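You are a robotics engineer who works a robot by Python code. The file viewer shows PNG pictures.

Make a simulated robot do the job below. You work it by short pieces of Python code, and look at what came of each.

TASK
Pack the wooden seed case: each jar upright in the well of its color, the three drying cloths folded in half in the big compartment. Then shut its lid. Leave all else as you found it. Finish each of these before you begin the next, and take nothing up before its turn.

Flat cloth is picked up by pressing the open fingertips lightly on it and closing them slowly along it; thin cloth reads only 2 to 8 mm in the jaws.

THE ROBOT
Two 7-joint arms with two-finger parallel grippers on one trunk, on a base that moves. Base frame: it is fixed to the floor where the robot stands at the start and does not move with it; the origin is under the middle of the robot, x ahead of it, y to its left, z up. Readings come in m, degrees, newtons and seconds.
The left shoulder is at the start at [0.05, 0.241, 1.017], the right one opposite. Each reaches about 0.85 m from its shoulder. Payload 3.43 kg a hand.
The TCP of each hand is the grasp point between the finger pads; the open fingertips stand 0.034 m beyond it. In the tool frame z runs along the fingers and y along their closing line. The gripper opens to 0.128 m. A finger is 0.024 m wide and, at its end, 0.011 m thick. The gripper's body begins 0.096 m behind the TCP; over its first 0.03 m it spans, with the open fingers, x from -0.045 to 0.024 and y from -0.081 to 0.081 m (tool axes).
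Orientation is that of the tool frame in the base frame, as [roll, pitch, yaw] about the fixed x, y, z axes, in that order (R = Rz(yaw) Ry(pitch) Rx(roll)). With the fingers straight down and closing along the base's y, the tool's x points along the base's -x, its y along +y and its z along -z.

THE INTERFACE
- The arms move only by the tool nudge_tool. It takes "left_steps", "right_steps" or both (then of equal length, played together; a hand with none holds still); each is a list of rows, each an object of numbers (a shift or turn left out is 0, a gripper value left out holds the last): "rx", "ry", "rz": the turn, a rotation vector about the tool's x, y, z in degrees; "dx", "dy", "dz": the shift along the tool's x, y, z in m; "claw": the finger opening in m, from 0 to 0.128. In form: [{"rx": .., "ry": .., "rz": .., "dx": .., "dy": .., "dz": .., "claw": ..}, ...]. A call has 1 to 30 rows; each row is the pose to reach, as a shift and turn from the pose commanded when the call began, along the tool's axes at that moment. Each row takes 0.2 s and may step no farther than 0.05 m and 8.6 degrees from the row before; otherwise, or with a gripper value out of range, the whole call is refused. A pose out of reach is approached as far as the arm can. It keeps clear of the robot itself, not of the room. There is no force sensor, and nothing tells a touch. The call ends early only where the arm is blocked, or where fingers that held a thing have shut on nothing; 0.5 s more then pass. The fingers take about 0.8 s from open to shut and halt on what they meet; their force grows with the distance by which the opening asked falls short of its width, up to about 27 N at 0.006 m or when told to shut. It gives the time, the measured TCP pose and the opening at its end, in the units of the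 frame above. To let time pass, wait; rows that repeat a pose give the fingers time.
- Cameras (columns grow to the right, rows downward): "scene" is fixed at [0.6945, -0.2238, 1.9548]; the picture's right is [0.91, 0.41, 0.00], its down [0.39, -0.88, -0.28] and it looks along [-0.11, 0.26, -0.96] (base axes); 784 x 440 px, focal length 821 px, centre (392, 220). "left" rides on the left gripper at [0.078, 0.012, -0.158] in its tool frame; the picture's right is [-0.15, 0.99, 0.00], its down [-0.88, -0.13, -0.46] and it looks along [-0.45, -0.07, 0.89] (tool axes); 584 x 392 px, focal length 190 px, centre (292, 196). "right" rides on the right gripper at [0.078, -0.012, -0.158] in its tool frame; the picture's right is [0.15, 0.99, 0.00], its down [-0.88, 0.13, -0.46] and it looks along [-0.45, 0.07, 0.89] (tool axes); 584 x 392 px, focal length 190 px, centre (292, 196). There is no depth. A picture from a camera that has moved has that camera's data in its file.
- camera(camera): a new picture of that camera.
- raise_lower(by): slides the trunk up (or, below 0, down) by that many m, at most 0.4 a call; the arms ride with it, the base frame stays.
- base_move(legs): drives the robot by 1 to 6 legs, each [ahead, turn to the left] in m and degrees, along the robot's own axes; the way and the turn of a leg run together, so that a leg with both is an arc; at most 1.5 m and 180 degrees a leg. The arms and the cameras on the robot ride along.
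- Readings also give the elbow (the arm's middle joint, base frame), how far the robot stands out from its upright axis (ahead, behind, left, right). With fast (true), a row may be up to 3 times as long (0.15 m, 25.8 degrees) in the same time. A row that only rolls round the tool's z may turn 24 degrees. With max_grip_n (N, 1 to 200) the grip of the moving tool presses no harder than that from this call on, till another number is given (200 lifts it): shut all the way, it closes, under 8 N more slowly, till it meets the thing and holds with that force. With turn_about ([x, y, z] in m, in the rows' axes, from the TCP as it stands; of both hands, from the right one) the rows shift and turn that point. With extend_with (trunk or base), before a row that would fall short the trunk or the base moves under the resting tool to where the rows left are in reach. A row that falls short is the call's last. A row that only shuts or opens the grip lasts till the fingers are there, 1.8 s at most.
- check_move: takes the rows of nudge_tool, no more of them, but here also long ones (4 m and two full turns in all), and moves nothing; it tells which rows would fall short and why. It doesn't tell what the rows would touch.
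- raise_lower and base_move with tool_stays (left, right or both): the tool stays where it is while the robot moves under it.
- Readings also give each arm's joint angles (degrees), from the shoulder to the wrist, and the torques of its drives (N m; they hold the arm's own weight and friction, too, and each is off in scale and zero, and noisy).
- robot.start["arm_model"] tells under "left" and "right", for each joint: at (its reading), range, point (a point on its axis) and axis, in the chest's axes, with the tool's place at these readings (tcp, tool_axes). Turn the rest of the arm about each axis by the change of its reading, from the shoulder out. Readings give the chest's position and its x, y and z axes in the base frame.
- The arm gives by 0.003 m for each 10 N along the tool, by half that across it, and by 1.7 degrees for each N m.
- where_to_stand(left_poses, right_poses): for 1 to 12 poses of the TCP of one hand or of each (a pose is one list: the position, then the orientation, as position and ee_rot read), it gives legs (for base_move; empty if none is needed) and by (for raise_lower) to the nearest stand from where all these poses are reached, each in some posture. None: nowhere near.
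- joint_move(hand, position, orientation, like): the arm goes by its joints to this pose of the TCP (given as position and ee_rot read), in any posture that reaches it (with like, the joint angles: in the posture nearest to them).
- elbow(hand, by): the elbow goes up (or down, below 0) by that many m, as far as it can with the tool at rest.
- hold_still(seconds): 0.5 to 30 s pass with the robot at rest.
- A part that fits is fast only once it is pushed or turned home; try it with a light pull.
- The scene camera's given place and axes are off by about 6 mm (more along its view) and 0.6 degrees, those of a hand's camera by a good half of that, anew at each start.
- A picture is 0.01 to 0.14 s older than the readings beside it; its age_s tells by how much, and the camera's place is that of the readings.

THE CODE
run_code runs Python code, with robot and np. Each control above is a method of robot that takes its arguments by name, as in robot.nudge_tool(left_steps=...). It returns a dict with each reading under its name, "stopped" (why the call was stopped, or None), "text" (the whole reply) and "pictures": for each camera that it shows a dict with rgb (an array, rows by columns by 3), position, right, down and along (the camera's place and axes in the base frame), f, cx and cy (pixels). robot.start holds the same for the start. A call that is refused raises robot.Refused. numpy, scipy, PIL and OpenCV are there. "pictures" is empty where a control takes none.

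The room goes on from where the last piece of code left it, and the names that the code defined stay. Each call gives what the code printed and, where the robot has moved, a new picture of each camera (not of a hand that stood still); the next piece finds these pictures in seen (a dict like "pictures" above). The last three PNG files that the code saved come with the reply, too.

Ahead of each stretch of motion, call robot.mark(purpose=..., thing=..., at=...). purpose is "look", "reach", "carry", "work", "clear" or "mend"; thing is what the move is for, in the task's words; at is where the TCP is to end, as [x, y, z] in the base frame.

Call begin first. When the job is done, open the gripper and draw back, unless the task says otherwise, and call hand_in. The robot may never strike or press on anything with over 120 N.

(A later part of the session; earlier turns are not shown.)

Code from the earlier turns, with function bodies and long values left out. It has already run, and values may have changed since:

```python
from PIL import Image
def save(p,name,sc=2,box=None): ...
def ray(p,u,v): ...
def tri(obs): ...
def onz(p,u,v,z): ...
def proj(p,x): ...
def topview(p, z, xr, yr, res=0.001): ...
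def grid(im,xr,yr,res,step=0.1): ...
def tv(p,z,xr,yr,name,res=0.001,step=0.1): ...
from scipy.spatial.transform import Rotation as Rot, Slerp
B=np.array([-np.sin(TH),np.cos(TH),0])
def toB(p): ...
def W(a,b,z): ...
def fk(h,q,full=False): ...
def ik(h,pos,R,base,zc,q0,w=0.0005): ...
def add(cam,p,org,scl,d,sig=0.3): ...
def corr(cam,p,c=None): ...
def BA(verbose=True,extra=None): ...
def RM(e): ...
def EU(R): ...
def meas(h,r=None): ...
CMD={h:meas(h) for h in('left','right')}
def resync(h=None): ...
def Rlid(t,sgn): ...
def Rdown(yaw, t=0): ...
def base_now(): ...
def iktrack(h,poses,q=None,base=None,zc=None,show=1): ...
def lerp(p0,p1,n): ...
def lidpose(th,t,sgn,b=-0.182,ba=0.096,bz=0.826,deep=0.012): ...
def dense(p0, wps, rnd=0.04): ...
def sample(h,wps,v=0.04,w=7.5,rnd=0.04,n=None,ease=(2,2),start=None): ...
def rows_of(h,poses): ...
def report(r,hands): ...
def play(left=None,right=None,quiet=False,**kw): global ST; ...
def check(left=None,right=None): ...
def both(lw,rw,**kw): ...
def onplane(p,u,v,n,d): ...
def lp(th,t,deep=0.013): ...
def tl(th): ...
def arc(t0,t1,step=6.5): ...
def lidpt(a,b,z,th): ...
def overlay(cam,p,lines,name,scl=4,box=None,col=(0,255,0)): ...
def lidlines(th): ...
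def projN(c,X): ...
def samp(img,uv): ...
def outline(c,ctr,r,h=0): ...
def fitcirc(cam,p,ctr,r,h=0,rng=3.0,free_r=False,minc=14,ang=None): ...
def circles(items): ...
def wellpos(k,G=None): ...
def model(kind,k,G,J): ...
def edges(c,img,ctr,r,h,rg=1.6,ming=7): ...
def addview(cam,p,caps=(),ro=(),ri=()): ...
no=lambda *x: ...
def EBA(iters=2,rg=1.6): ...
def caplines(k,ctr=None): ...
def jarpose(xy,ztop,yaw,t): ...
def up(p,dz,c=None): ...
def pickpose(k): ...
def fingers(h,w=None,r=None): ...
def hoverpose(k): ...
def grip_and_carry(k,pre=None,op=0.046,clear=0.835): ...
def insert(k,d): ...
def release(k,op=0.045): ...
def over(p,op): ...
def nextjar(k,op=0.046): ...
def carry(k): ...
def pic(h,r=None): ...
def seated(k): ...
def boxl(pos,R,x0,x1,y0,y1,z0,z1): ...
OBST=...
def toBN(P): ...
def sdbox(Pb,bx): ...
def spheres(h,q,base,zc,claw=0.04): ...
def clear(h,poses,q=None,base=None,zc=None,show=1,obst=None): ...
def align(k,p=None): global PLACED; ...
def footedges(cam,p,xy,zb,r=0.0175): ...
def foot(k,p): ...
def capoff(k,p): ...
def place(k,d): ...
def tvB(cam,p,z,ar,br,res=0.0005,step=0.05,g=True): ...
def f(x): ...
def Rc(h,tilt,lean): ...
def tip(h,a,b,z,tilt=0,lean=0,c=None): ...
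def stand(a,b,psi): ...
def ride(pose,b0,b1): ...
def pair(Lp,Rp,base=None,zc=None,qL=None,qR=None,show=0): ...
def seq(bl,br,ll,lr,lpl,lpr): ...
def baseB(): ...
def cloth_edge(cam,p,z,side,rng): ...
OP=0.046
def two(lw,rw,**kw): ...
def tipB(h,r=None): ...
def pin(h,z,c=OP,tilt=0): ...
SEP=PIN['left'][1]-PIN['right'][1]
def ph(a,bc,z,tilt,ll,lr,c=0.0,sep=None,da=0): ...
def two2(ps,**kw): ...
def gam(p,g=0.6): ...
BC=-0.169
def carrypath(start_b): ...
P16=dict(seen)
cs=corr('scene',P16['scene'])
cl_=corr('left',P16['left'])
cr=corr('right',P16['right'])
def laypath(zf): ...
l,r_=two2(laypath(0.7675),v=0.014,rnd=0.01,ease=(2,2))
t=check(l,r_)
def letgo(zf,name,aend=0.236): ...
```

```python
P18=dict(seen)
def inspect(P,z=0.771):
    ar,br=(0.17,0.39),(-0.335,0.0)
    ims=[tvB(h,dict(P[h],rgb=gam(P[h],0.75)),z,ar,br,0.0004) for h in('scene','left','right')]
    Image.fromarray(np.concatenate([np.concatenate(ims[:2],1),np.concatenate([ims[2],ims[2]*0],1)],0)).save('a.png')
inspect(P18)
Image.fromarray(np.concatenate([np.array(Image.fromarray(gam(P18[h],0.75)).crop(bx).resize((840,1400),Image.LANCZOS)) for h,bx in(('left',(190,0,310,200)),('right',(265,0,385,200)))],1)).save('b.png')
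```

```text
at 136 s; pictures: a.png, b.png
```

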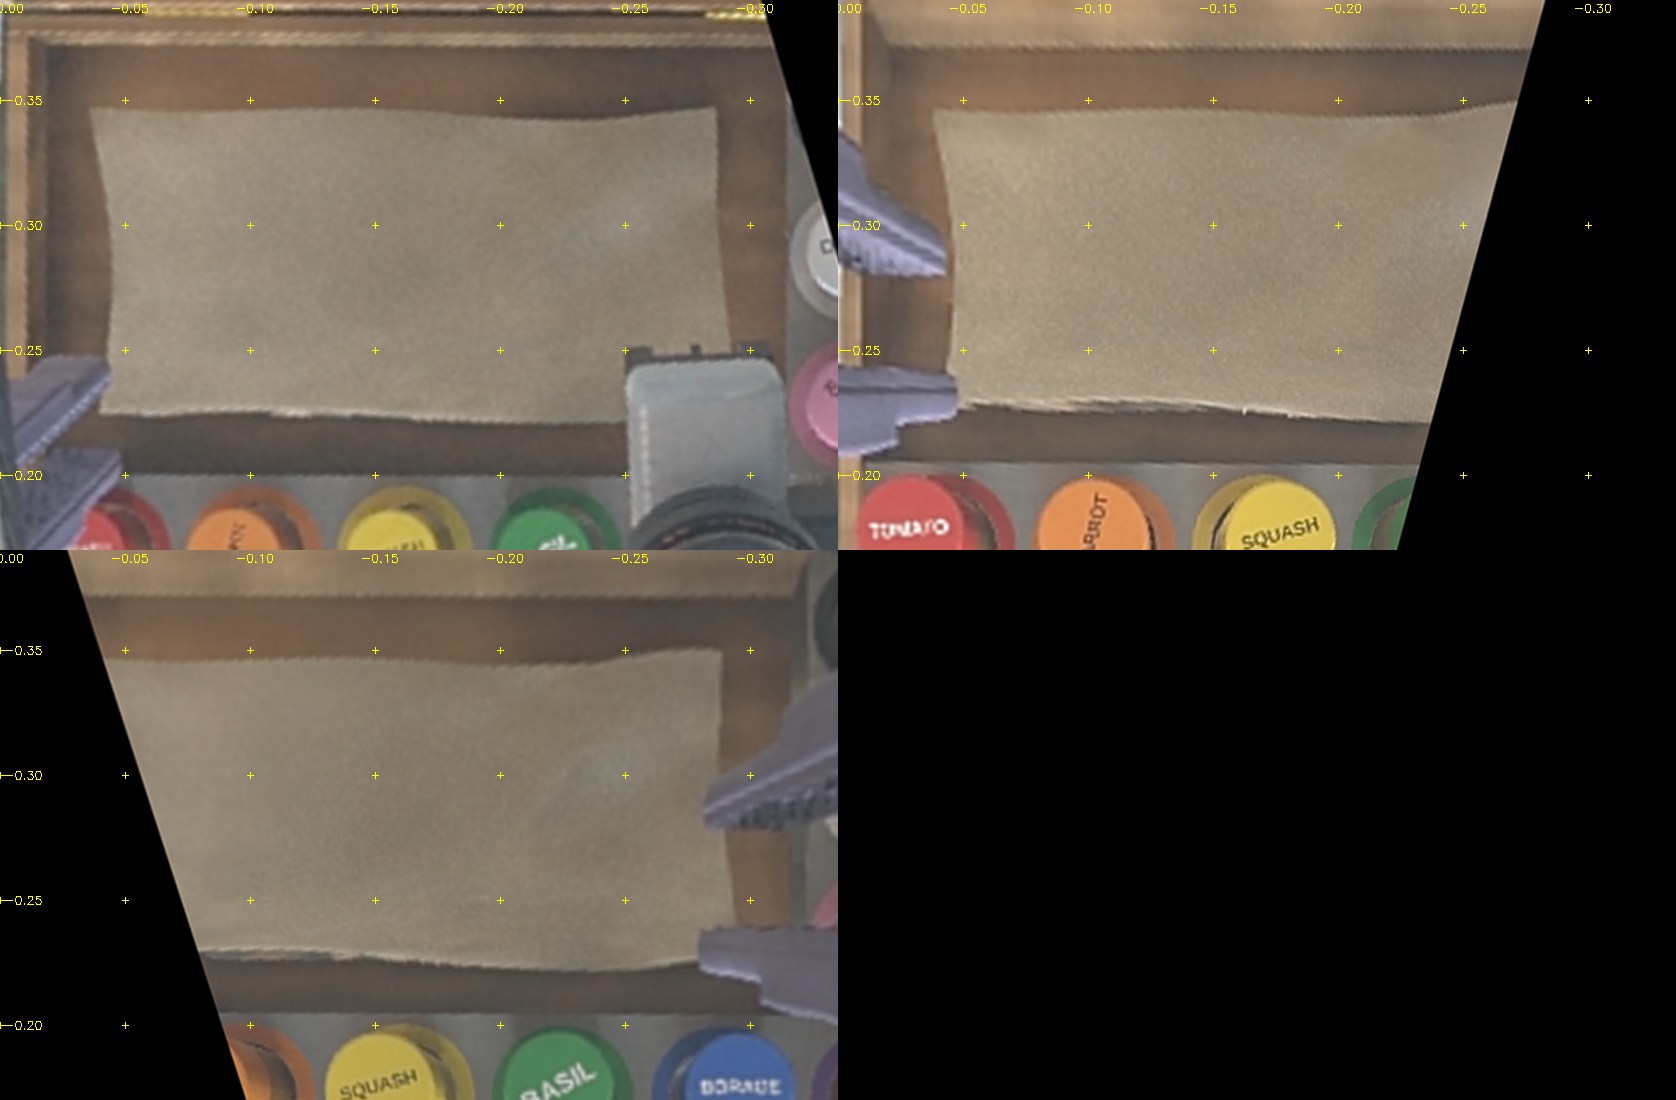

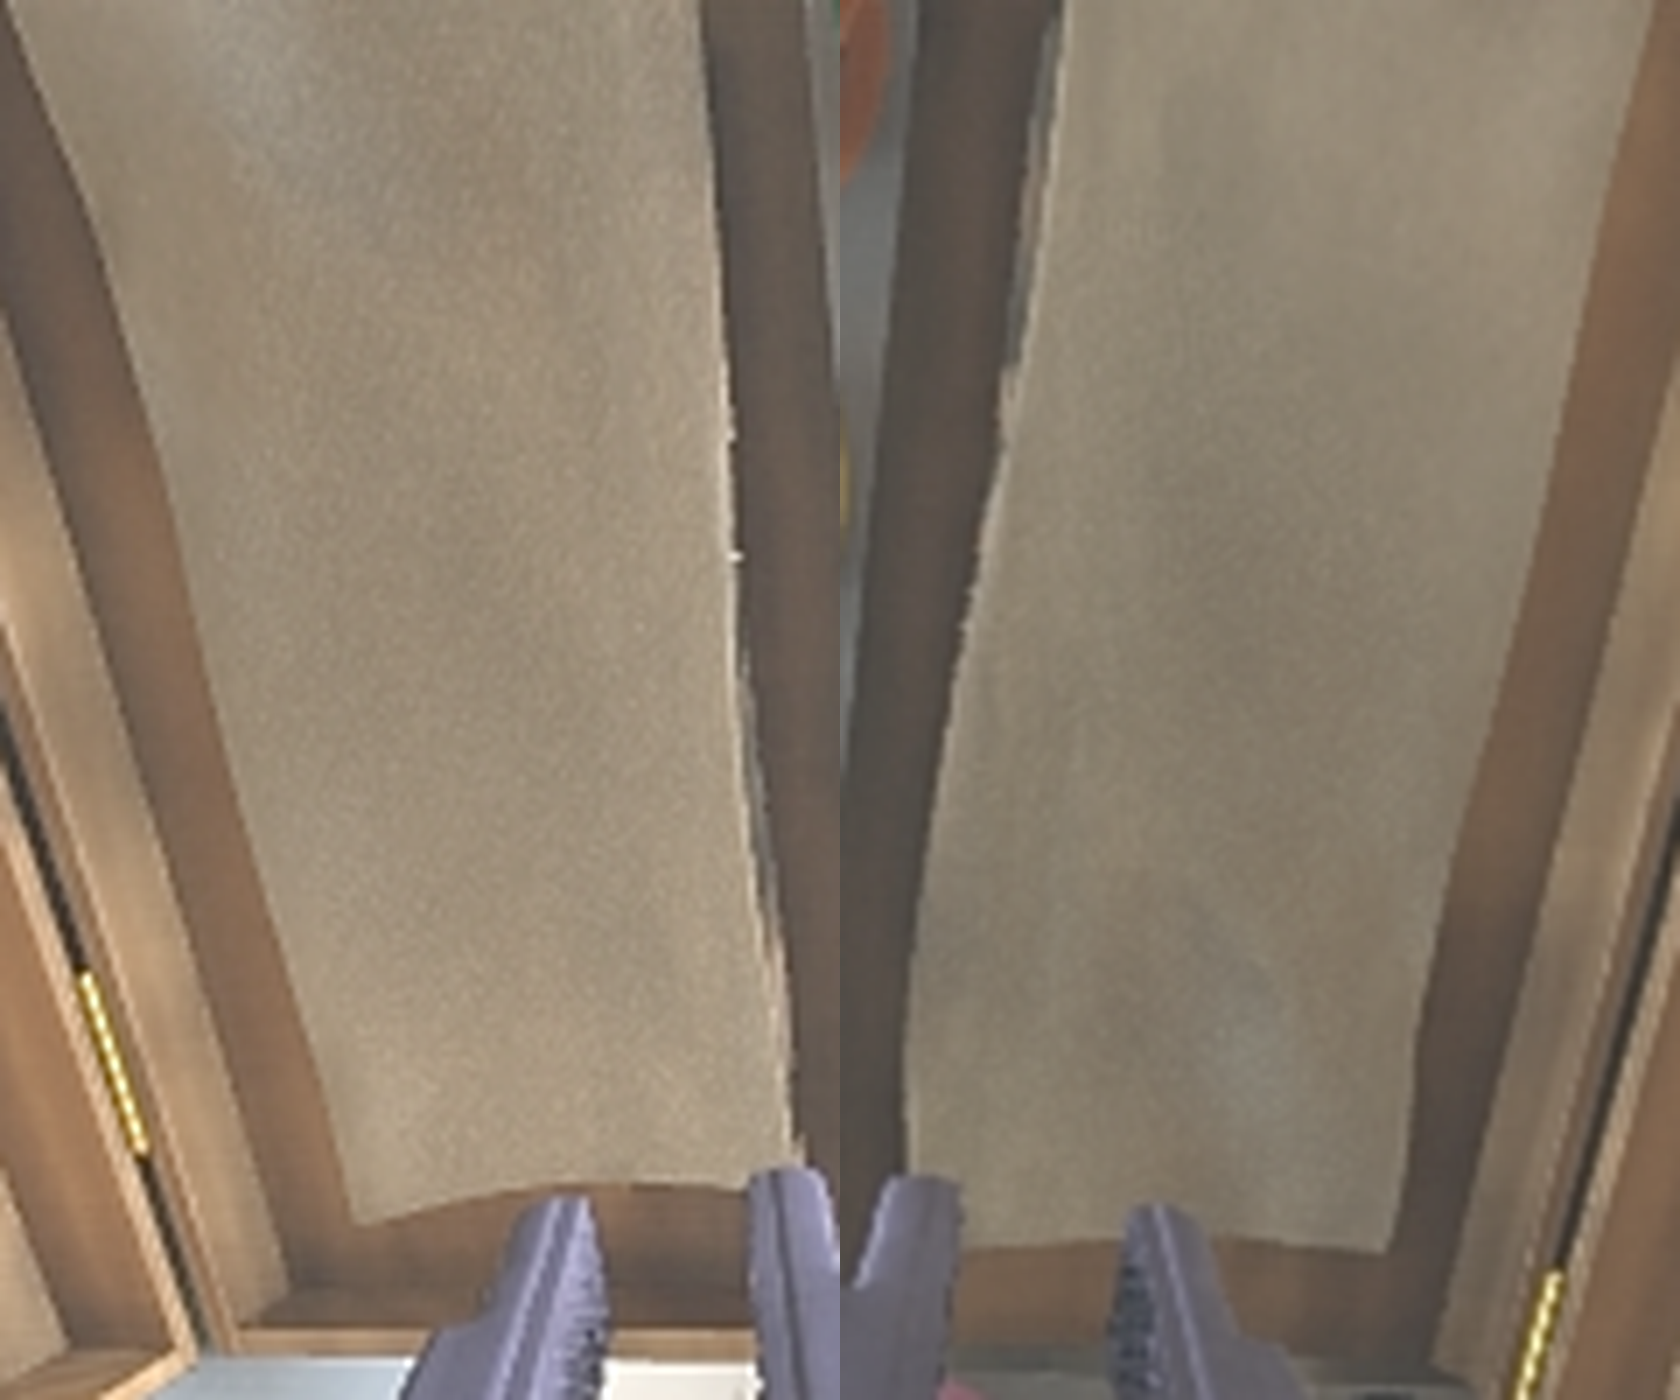

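```python
def turned(d): b,z=base_now();return [b[0],b[1],b[2]+d]
def sweep(qL,qR,angs):
    m={};zc=base_now()[1]
    for d in angs:
        for h,q in(('left',qL),('right',qR)):
            sp=spheres(h,q,turned(d),zc)
            for nme,bx in OBST.items(): m[nme]=min(m.get(nme,9),round(float((sdbox(toBN(sp[:,:3]),bx)-sp[:,3]).min()),3))
    print('sweep',m)
dpsi=-20;b0=base_now()[0];b1=turned(dpsi)
TL=tip('left',0.115,-0.70,0.855,12,-6,OP);TR=tip('right',0.105,-0.91,0.855,15,4,OP)
l,r_=two([ride(TL,b1,b0)],[ride(TR,b1,b0)],ease=(3,3))
qL,qR=pair(l,r_,show=5);t=check(l,r_);print(len(l),t)
sweep(qL,qR,np.linspace(0,dpsi,5))
PIN={'left':(0.157,-0.710,-7),'right':(0.150,-0.926,3)}
Lp=[TL,pin('left',0.80),pin('left',0.76),pin('left',0.85,tilt=4),tip('left',0.15,-0.70,0.955,20,-6)];Rp=[TR,pin('right',0.80),pin('right',0.76),pin('right',0.85,tilt=4),tip('right',0.15,-0.916,0.955,20,4)]
pair(Lp,Rp,b1,None,qL,qR,1)
print(check([ride(p,b1,b0) for p in Lp],[ride(p,b1,b0) for p in Rp]))
```

```text
0 [ 110.   36. -112.   59.  -68.   72.  -93.] ikerr 0.0 lidL 0.143
5 [ 118.   33. -114.   88.  -72.   68.  -56.] ikerr 0.0 shelf 0.12
10 [ 123.   13. -110.   97.  -70.   66.  -21.] ikerr 0.0 shelf 0.091
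15 [ 125.   -6. -105.   90.  -65.   67.   -3.] ikerr 0.0 shelf 0.104
left worst {} max ikerr 0.0
0 [ 113.   -6. -109.   62.  -78.   72.   -2.] ikerr 0.0 shelf 0.057
5 [ 121.   23. -111.  101.  -81.   69.   -1.] ikerr 0.0 shelf 0.042
10 [ 130.   58. -116.  125.  -82.   76.  -20.] ikerr 0.0 shelf 0.046
15 [ 136.   86. -116.  129.  -83.   90.  -44.] ikerr 0.0 shelf 0.046
right worst {'shelf': (0.042, 5), 'bracket': (0.059, 3)} max ikerr 0.0
arm-arm 0.048 15 torso 0.076 15
16 every row is in reach
sweep {'shelf': 0.046, 'bracket': 0.169, 'wall': 0.222, 'rwall': 0.106, 'lidR': 0.261, 'lidL': 0.481, 'lidT': 0.267, 'lidB': 0.288}
0 [ 125.   -6. -105.   90.  -65.   67.   -3.] ikerr 0.0 shelf 0.113
1 [ 110.  -10. -107.   68.  -61.   73.  -20.] ikerr 0.0 shelf 0.041
2 [ 107.  -11. -110.   69.  -63.   69.  -19.] ikerr 0.0 shelf 0.069
3 [ 117.   -9. -105.   71.  -60.   74.  -18.] ikerr 0.0 shelf 0.042
4 [ 133.   -6. -100.   82.  -65.   75.   -9.] ikerr 0.0 shelf 0.059
left worst {'shelf': (0.041, 1)} max ikerr 0.0
0 [ 136.   86. -116.  129.  -83.   90.  -44.] ikerr 0.0 rwall 0.106
1 [ 123.   70. -120.  107.  -77.   86.  -54.] ikerr 0.0 shelf 0.045
2 [ 119.   70. -123.  108.  -80.   81.  -53.] ikerr 0.0 shelf 0.072
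3 [ 129.   72. -117.  109.  -76.   91.  -52.] ikerr 0.0 shelf 0.049
4 [ 141.   76. -108.  116.  -76.   95.  -48.] ikerr 0.0 shelf 0.059
right worst {'shelf': (0.045, 1)} max ikerr 0.0
arm-arm 0.048 0 torso 0.063 4
every row is in reach
at 136 s; pictures: scene
```

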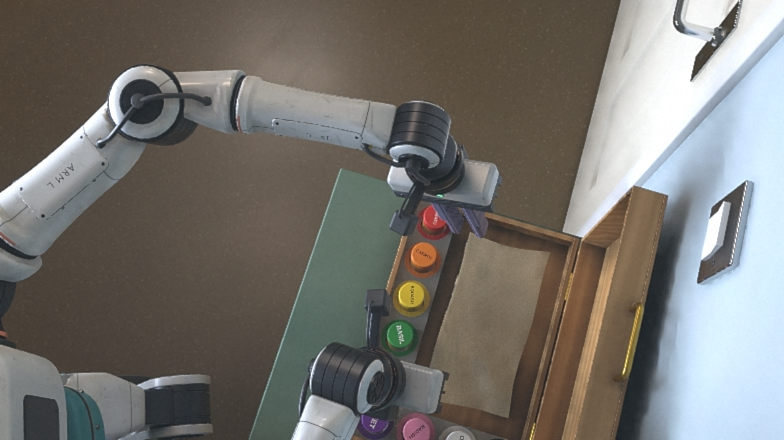

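```python
robot.mark(purpose="reach",thing="blue drying cloth",at=list(pin('left',0.76)[0]))
r=play(l,r_)
if not r['stopped']:
    print(r['right_elbow'],toB(r['right_elbow']))
    r=robot.base_move(legs=[[0,dpsi]]);ST=r;resync();print(r['stopped'],baseB(),tipB('left'),tipB('right'),r['t'])
```

```text
left B [ 0.1221 -0.5557  0.8879] err mm [-0.5 -0.4 -0.2] deg [ 0.3 -0.1 -0. ] w 0.0451 q [127.4, -7.2, -107.2, 89.7, -63.0, 65.3, -4.1]
right B [ 0.1857 -0.7624  0.8881] err mm [ 0.2 -0.1  0.3] deg [ 0.1  0.2 -0. ] w 0.0451 q [139.3, 85.6, -118.9, 129.1, -82.2, 90.1, -44.4]
t 139.4 stopped None chest [0.2373, -0.4754, 1.0157]
[0.583, -0.91, 1.041] [ 0.0037 -1.0586  1.041 ]
None [-0.2847 -0.584   2.5939] [ 0.1154 -0.6994  0.8547] [ 0.1054 -0.9091  0.8554] 140.9
at 141 s; pictures: scene, right, left
```

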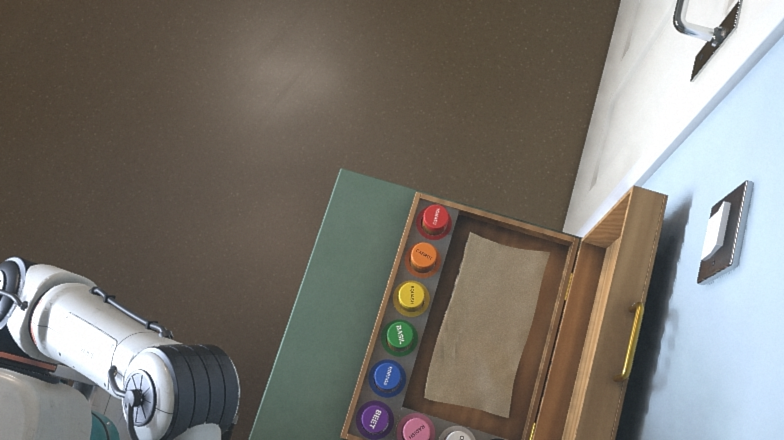

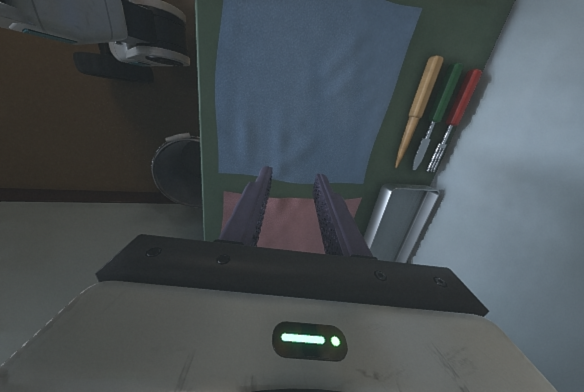

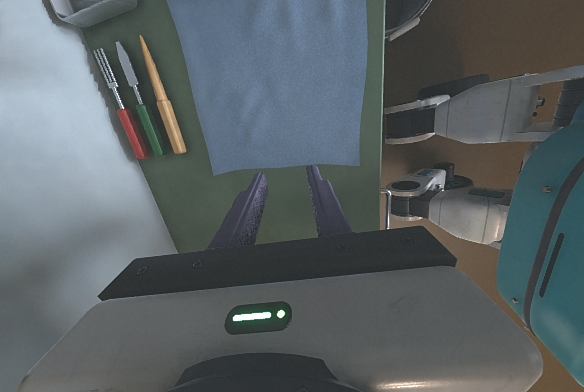

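```python
P19=dict(seen)
ar,br=(-0.0,0.33),(-1.02,-0.63)
Image.fromarray(np.concatenate([tvB(h,dict(P19[h],rgb=gam(P19[h])),0.761,ar,br,0.0005) for h in('left','right')],1)).save('a.png')
```

```text
at 141 s; pictures: a.png
```

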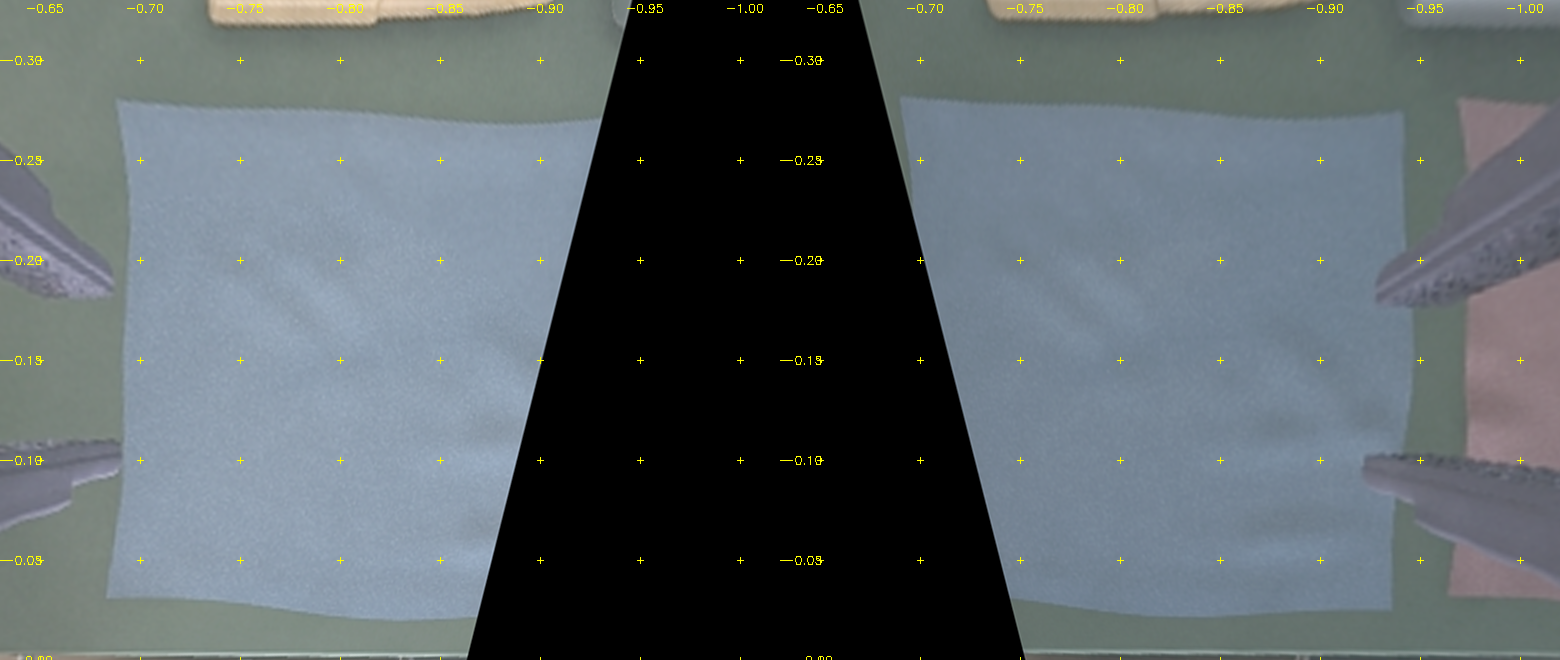

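```python
PIN={'left':(0.1555,-0.711,-6),'right':(0.1495,-0.927,3)}
def zcon(h): return 0.7608+0.012*abs(np.sin(np.radians(PIN[h][2])))
def pinch(name):
    l,r_=two([pin('left',0.795,tilt=1),pin('left',zcon('left')+0.006)],[pin('right',0.795,tilt=1),pin('right',zcon('right')+0.006)],v=0.03,rnd=0.015,ease=(2,1))
    l+=[pin('left',zcon('left')+z) for z in(0.001,-0.002)];r_+=[pin('right',zcon('right')+z) for z in(0.001,-0.002)]
    pair(l,r_);t=check(l,r_);print(t)
    if 'every row' not in t: return False
    r=play(l,r_,max_grip_n=20)
    e={h:(meas(h)[0]-CMD[h][0])[2] for h in PIN};print('press mm',e)
    if r['stopped'] or not all(0.0008<x<0.004 for x in e.values()): return False
    robot.mark(purpose="work",thing=name+" (pinch its middle line)",at=list(CMD['left'][0]))
    cl=[0.038,0.030,0.022,0.014,0.0]
    T={h:[pin(h,zcon(h)-0.002+(e[h]-0.0014)*u,c) for u,c in zip((.4,.6,.8,.9,1),cl)] for h in PIN}
    r=play(T['left'],T['right'],max_grip_n=20)
    return not r['stopped']
print(pinch("blue drying cloth"))
```

```text
left worst {'shelf': (0.054, 3)} max ikerr 0.0
right worst {'shelf': (0.06, 4)} max ikerr 0.0
arm-arm 0.047 0 torso 0.073 0
every row is in reach
left B [ 0.1553 -0.7075  0.7959] err mm [-0.1 -0.1  2. ] deg [-0.1 -0.2 -0.1] w 0.0451 q [108.5, -12.5, -111.8, 68.5, -60.7, 68.3, -19.8]
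right B [ 0.1494 -0.9292  0.7958] err mm [-0.  -0.4  2.4] deg [-0.2 -0.2  0.1] w 0.0451 q [121.4, 69.8, -124.9, 107.8, -79.4, 80.3, -53.7]
t 142.9 stopped None chest [0.2368, -0.4753, 1.0159]
press mm {'left': np.float64(0.0020319139982668544), 'right': np.float64(0.0024185643434291304)}
left B [ 0.1548 -0.7077  0.7958] err mm [-0.6 -0.3  1.3] deg [ 0.2 -0.1 -0.2] w 0.0019 q [108.5, -12.7, -111.8, 68.3, -60.8, 68.7, -19.7]
right B [ 0.1495 -0.9286  0.7959] err mm [-0.   0.2  1.5] deg [-0.1 -0.2 -0. ] w 0.0022 q [121.3, 69.9, -124.7, 107.8, -79.4, 80.3, -53.6]
t 151.4 stopped None chest [0.237, -0.4753, 1.0157]
True
at 151 s; pictures: scene, right, left
```

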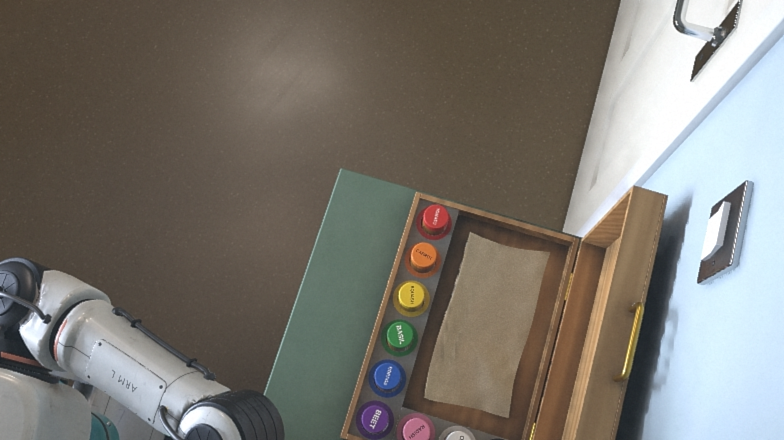

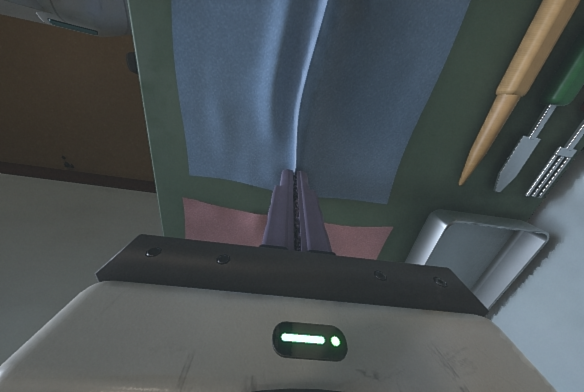

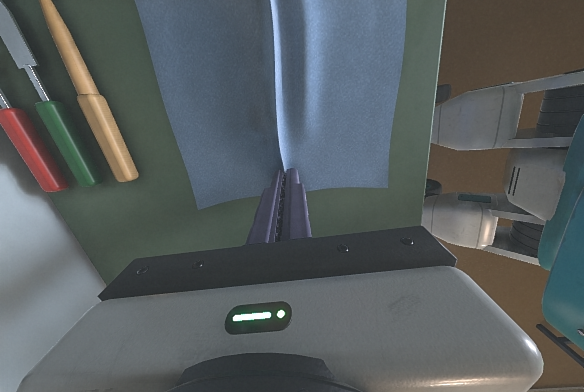

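```python
def barpose(v,c=0.0):
    a,bc,z,t,ll,lr,yaw=v;Rz=Rot.from_euler('z',yaw,degrees=True).as_matrix();ctr=W(a,bc,z);out=[]
    for h,sg,ln in(('left',1,ll),('right',-1,lr)):
        R=Rz@Rc(h,t,ln);out.append((ctr+Rz@(sg*SEP/2*B)-0.034*R[:,2],R,c))
    return out
def barpath(v0,wps,v=0.03,rnd=0.03,ease=(3,3)):
    pts=[np.array(x,float) for x in [v0]+list(wps)];n=len(pts);rr=rnd if hasattr(rnd,'__len__') else [rnd]*(n-2)
    Ls=[np.linalg.norm(pts[i+1][:3]-pts[i][:3]) for i in range(n-1)];D=[pts[0]];u0=0
    at=lambda i,u:pts[i]+(pts[i+1]-pts[i])*u
    for i in range(n-1):
        u1=1 if i==n-2 else 1-min(0.5,rr[i]/Ls[i]);D+=[at(i,u) for u in np.linspace(u0,u1,20)[1:]]
        if i<n-2:
            u0=min(0.5,rr[i]/Ls[i+1]);a_,c_=at(i,u1),at(i+1,u0);D+=[(1-u)**2*a_+2*u*(1-u)*pts[i+1]+u*u*c_ for u in np.linspace(0,1,15)[1:]]
    D=np.array(D);Ps=[barpose(x) for x in D]
    ds=[max(max(np.linalg.norm(q[k][0]-p[k][0])/v,np.degrees(Rot.from_matrix(p[k][1].T@q[k][1]).magnitude())/6) for k in(0,1))+1e-9 for p,q in zip(Ps,Ps[1:])]
    cs=np.r_[0,np.cumsum(ds)];prof=lambda n:np.minimum(1,np.minimum((np.arange(n)+1)/(ease[0]+1),(n-np.arange(n))/(ease[1]+1)))
    n=1
    while prof(n).sum()<cs[-1]: n+=1
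    pr=np.cumsum(prof(n));pr=pr/pr[-1]*cs[-1]
    out=[barpose([np.interp(x,cs,D[:,j]) for j in range(7)]) for x in pr]
    return [o[0] for o in out],[o[1] for o in out]
def barnow(t,ll,lr):
    pl,pr=[toB(CMD[h][0]+0.034*CMD[h][1][:,2]) for h in('left','right')];c=(pl+pr)/2;dv=pl-pr
    return [c[0],c[1],c[2],t,ll,lr,np.degrees(np.arctan2(-dv[0],dv[1]))],np.linalg.norm(dv)
v0,SEP=barnow(0,-6,3);print(v0,SEP)
l,r_=barpath(v0,[[0.151,v0[1],0.865,6,-6,3,0],[0.135,v0[1]+0.06,0.955,20,-5,4,0],[0.125,-0.63,0.957,22,-4,6,0]],v=0.028,rnd=[0.025,0.04])
qL,qR=pair(l,r_);t=check(l,r_);print(len(l),t);sweep(qL,qR,np.linspace(0,20,5))
```

```text
[np.float64(0.15249999999999997), np.float64(-0.8190000000000002), np.float64(0.7605664256879117), 0, -6, 3, np.float64(-1.59114027119461)] 0.2160834501686573
left worst {'shelf': (0.049, 3)} max ikerr 0.0
right worst {'shelf': (0.051, 3)} max ikerr 0.0
arm-arm 0.048 7 torso 0.074 6
15 every row is in reach
sweep {'shelf': 0.051, 'bracket': 0.163, 'wall': 0.268, 'rwall': 0.188, 'lidR': 0.251, 'lidL': 0.444, 'lidT': 0.263, 'lidB': 0.281}
at 151 s; pictures: scene
```

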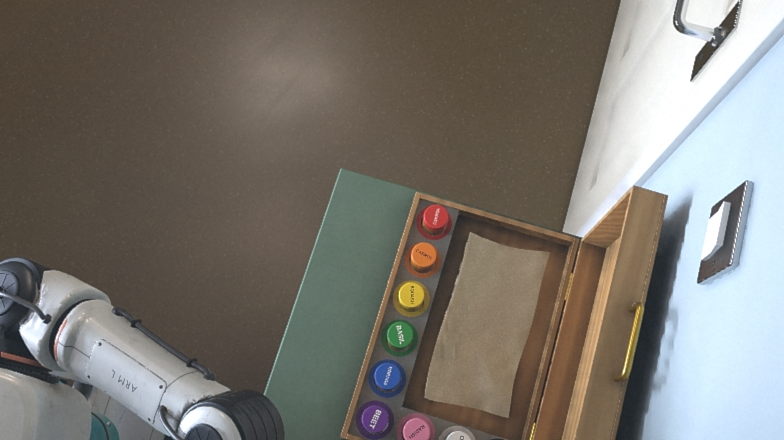

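```python
robot.mark(purpose="carry",thing="blue drying cloth",at=list(W(0.225,-0.06,0.815)))
r=play(l,r_)
if not r['stopped'] and min(r['left_gripper_width'],r['right_gripper_width'])>0.001:
    r=robot.base_move(legs=[[0,20]]);ST=r;resync();print(r['stopped'],baseB(),tipB('left'),tipB('right'),r['t'],r['left_gripper_width'],r['right_gripper_width'])
```

```text
left B [ 0.1123 -0.5204  0.9885] err mm [ 0.1 -0.8  0.1] deg [ 0.2  0.4 -0.1] w 0.0019 q [141.0, 25.1, -106.1, 113.1, -65.5, 73.0, -11.1]
right B [ 0.1117 -0.7417  0.9885] err mm [-0.6 -0.1  0.1] deg [-0.1  0.1 -0. ] w 0.0022 q [140.2, 51.4, -104.7, 124.8, -69.9, 82.0, -17.2]
t 154.9 stopped None chest [0.2374, -0.4757, 1.0158]
None [-0.2847 -0.5844 22.5157] [ 0.0792 -0.3865  0.957 ] [ 0.1521 -0.5895  0.9568] 156.6 0.0019 0.0022
at 157 s; pictures: scene, right, left
```

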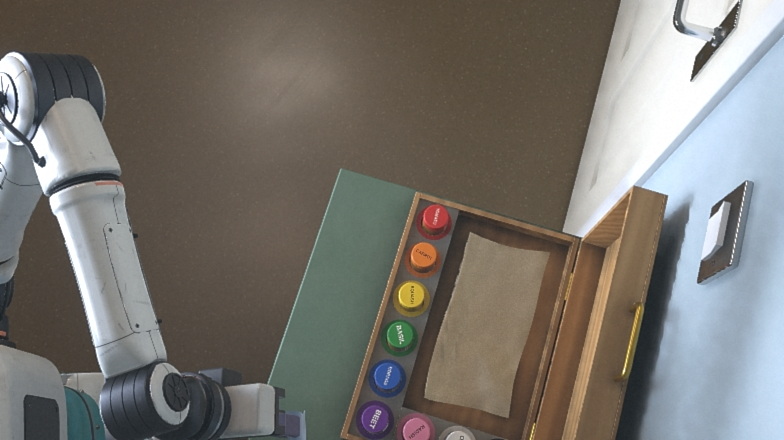

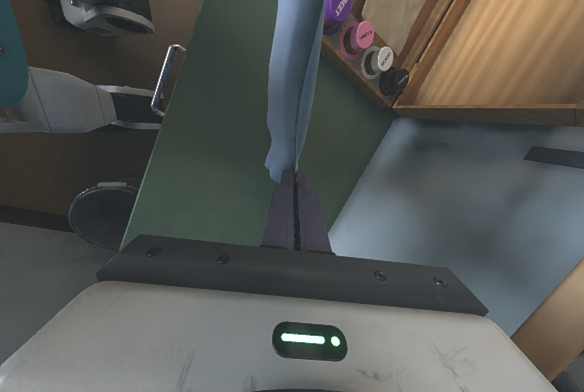

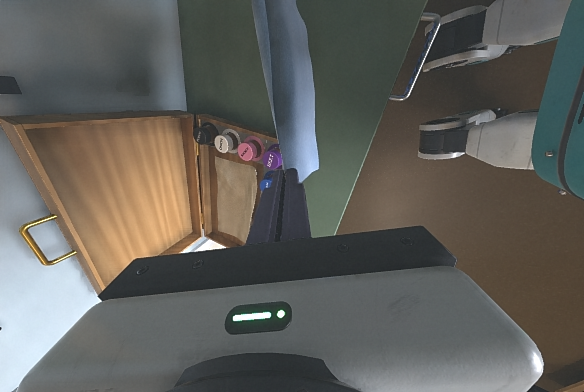

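```python
def carry_in(zf,t0,ll,lr):
    global SEP
    v0,sp=barnow(t0,ll,lr);print(np.round(v0,3),sp)
    l,r_=barpath(v0,[[0.16,-0.31,0.958,28,-3,7,4],[0.235,BC,0.952,34,-2,9,0],[0.347,BC,zf+0.120,42,-2,10,0]],v=0.03,rnd=[0.05,0.03],ease=(3,4))
    pair(l,r_);t=check(l,r_);print(len(l),t)
    if 'every row' in t: return play(l,r_)
r=carry_in(0.772,22,-4,6)
```

```text
[ 0.116 -0.488  0.957 22.    -4.     6.    19.767] 0.2157257030190555
left worst {'lidL': (0.033, 19), 'lidT': (0.078, 19), 'lidB': (0.044, 19)} max ikerr 0.0
right worst {'shelf': (0.035, 11), 'bracket': (0.058, 19), 'lidT': (0.076, 19), 'lidB': (0.043, 19)} max ikerr 0.0
arm-arm 0.052 0 torso 0.072 33
20 every row is in reach
left B [ 0.3235 -0.0601  0.9166] err mm [-0.7 -0.4 -0.7] deg [ 0.2 -0.1  0. ] w 0.0022 q [102.5, 29.0, -103.1, 44.5, -68.2, 51.7, -101.9]
right B [ 0.3242 -0.2824  0.9172] err mm [-0.5  0.5  0.3] deg [ 0.1  0.1 -0. ] w 0.0022 q [113.9, -11.4, -120.0, 52.0, -91.6, 63.3, -4.1]
t 162.7 stopped None chest [0.2373, -0.4755, 1.0158]
at 163 s; pictures: scene, right, left
```

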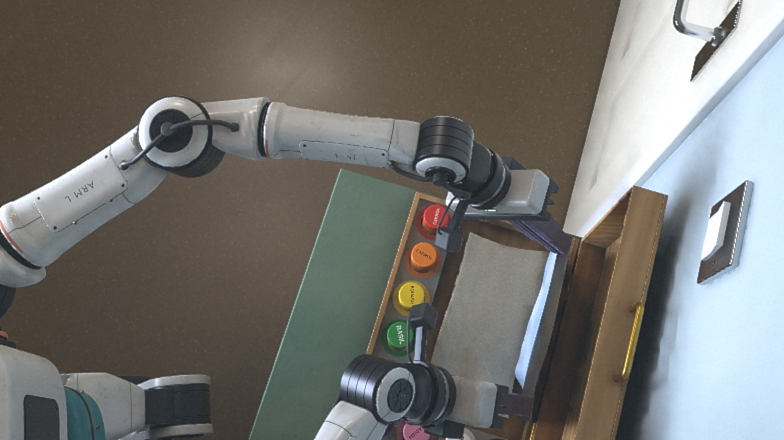

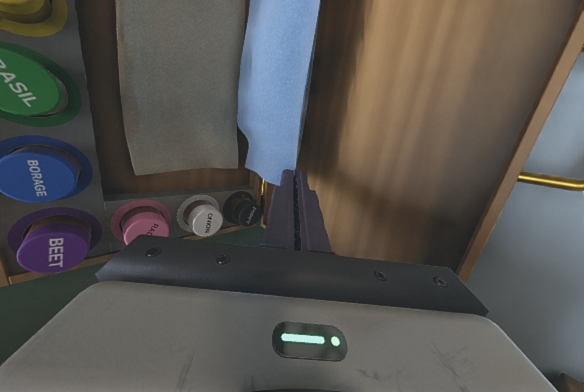

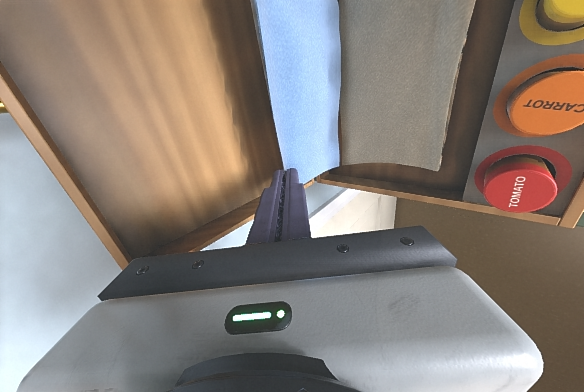

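```python
P20=dict(seen)
ar,br=(0.27,0.42),(-0.335,0.0)
Image.fromarray(np.concatenate([tvB(h,P20[h],0.780,ar,br,0.0004,0.025) for h in('scene','left','right')],0)).save('a.png')
```

```text
at 163 s; pictures: a.png
```

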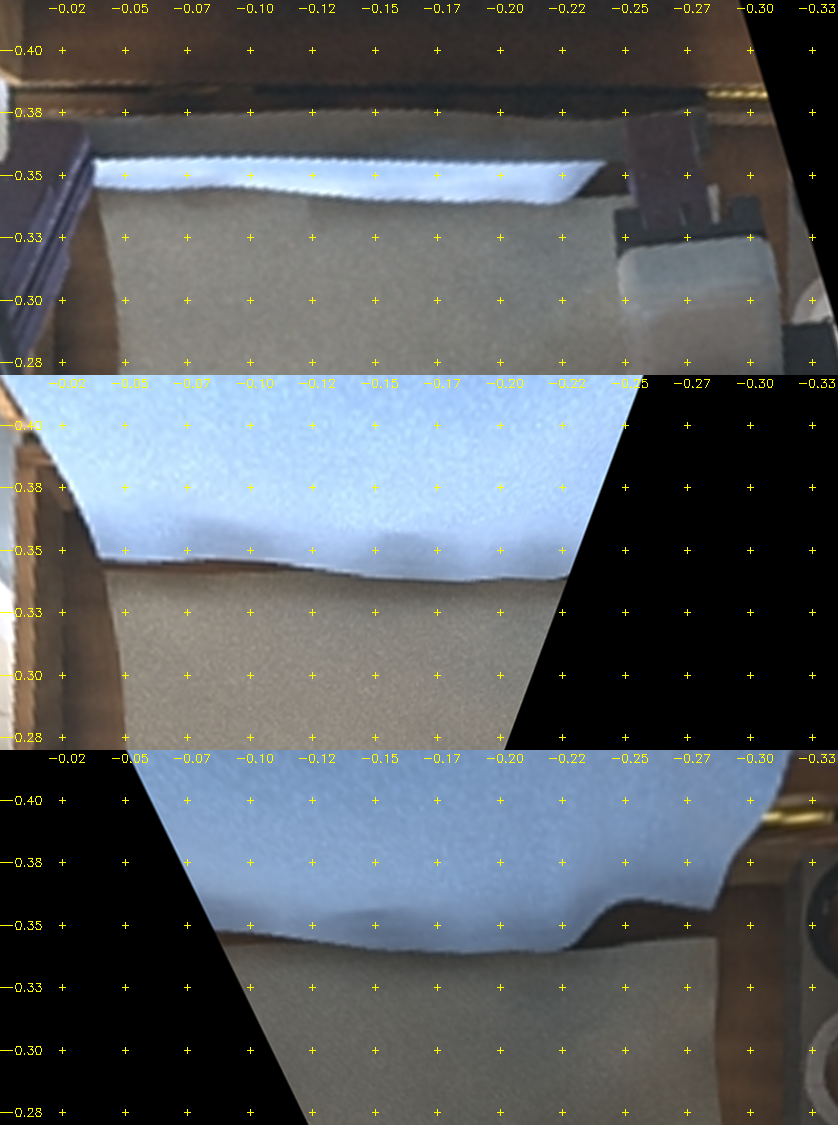

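```python
def lay(zf):
    v0,sp=barnow(42,-2,10)
    l,r_=barpath(v0,[[0.335,BC,zf+0.107,40,-2,10,0],[0.310,BC,zf+0.088,36,-2,10,0],[0.278,BC,zf+0.057,28,-2,10,0],[0.250,BC,zf+0.028,21,-2,10,0],[0.236,BC,zf+0.011,17,-2,10,0]],v=0.014,rnd=0.01,ease=(2,2))
    t=check(l,r_);print(len(l),t)
    if 'every row' in t: return play(l,r_)
r=lay(0.772)
```

```text
13 every row is in reach
left B [ 0.2264 -0.0594  0.8145] err mm [ 0.3  0.4 -1. ] deg [-0.1 -0.1 -0. ] w 0.0019 q [101.6, 31.6, -111.9, 50.5, -68.1, 67.6, -97.7]
right B [ 0.2257 -0.2823  0.8149] err mm [-0.6  0.6 -0.1] deg [-0.2 -0.3  0.2] w 0.0022 q [105.3, -9.0, -112.7, 56.8, -79.9, 66.9, -4.2]
t 167.1 stopped None chest [0.2374, -0.4755, 1.0158]
at 167 s; pictures: scene, right, left
```

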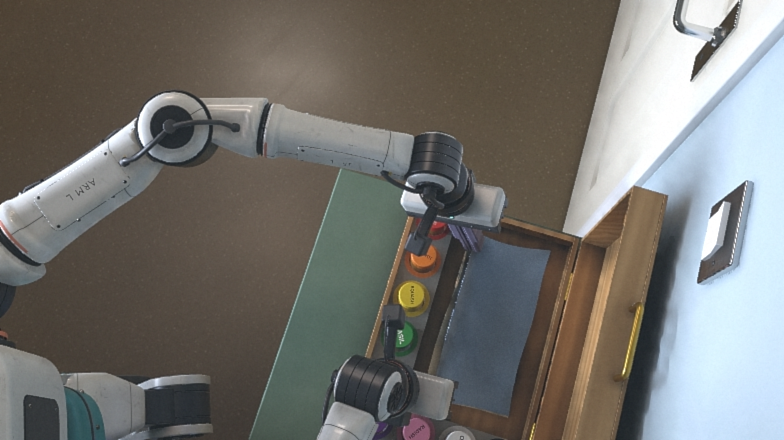

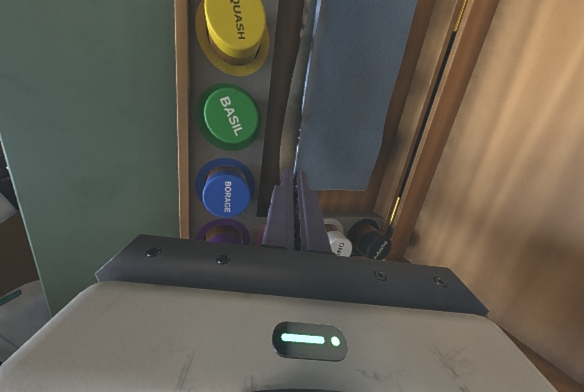

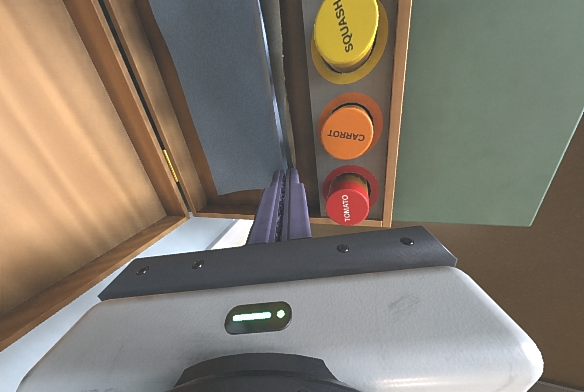

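```python
r=letgo(0.772,"blue drying cloth")
P21={h:robot.camera(camera=h)['pictures'][h] for h in('scene','left','right')}
inspect(P21,0.775)
```

```text
left worst {} max ikerr 0.0
right worst {'shelf': (0.061, 4)} max ikerr 0.0
arm-arm 0.06 0 torso 0.098 13
every row is in reach
left B [ 0.2111 -0.0593  0.8869] err mm [ 0.1  0.5 -0.2] deg [ 0.1 -0.1  0.1] w 0.0241 q [109.2, 35.8, -110.2, 56.5, -68.9, 72.6, -95.1]
right B [ 0.2109 -0.2828  0.8866] err mm [-0.2  0.2 -0.1] deg [-0.3  0.1  0.2] w 0.0241 q [112.7, -8.5, -108.7, 58.8, -77.6, 72.9, -3.7]
t 169.1 stopped None chest [0.2374, -0.4755, 1.0158]
at 169 s; pictures: scene, right, left, a.png
```

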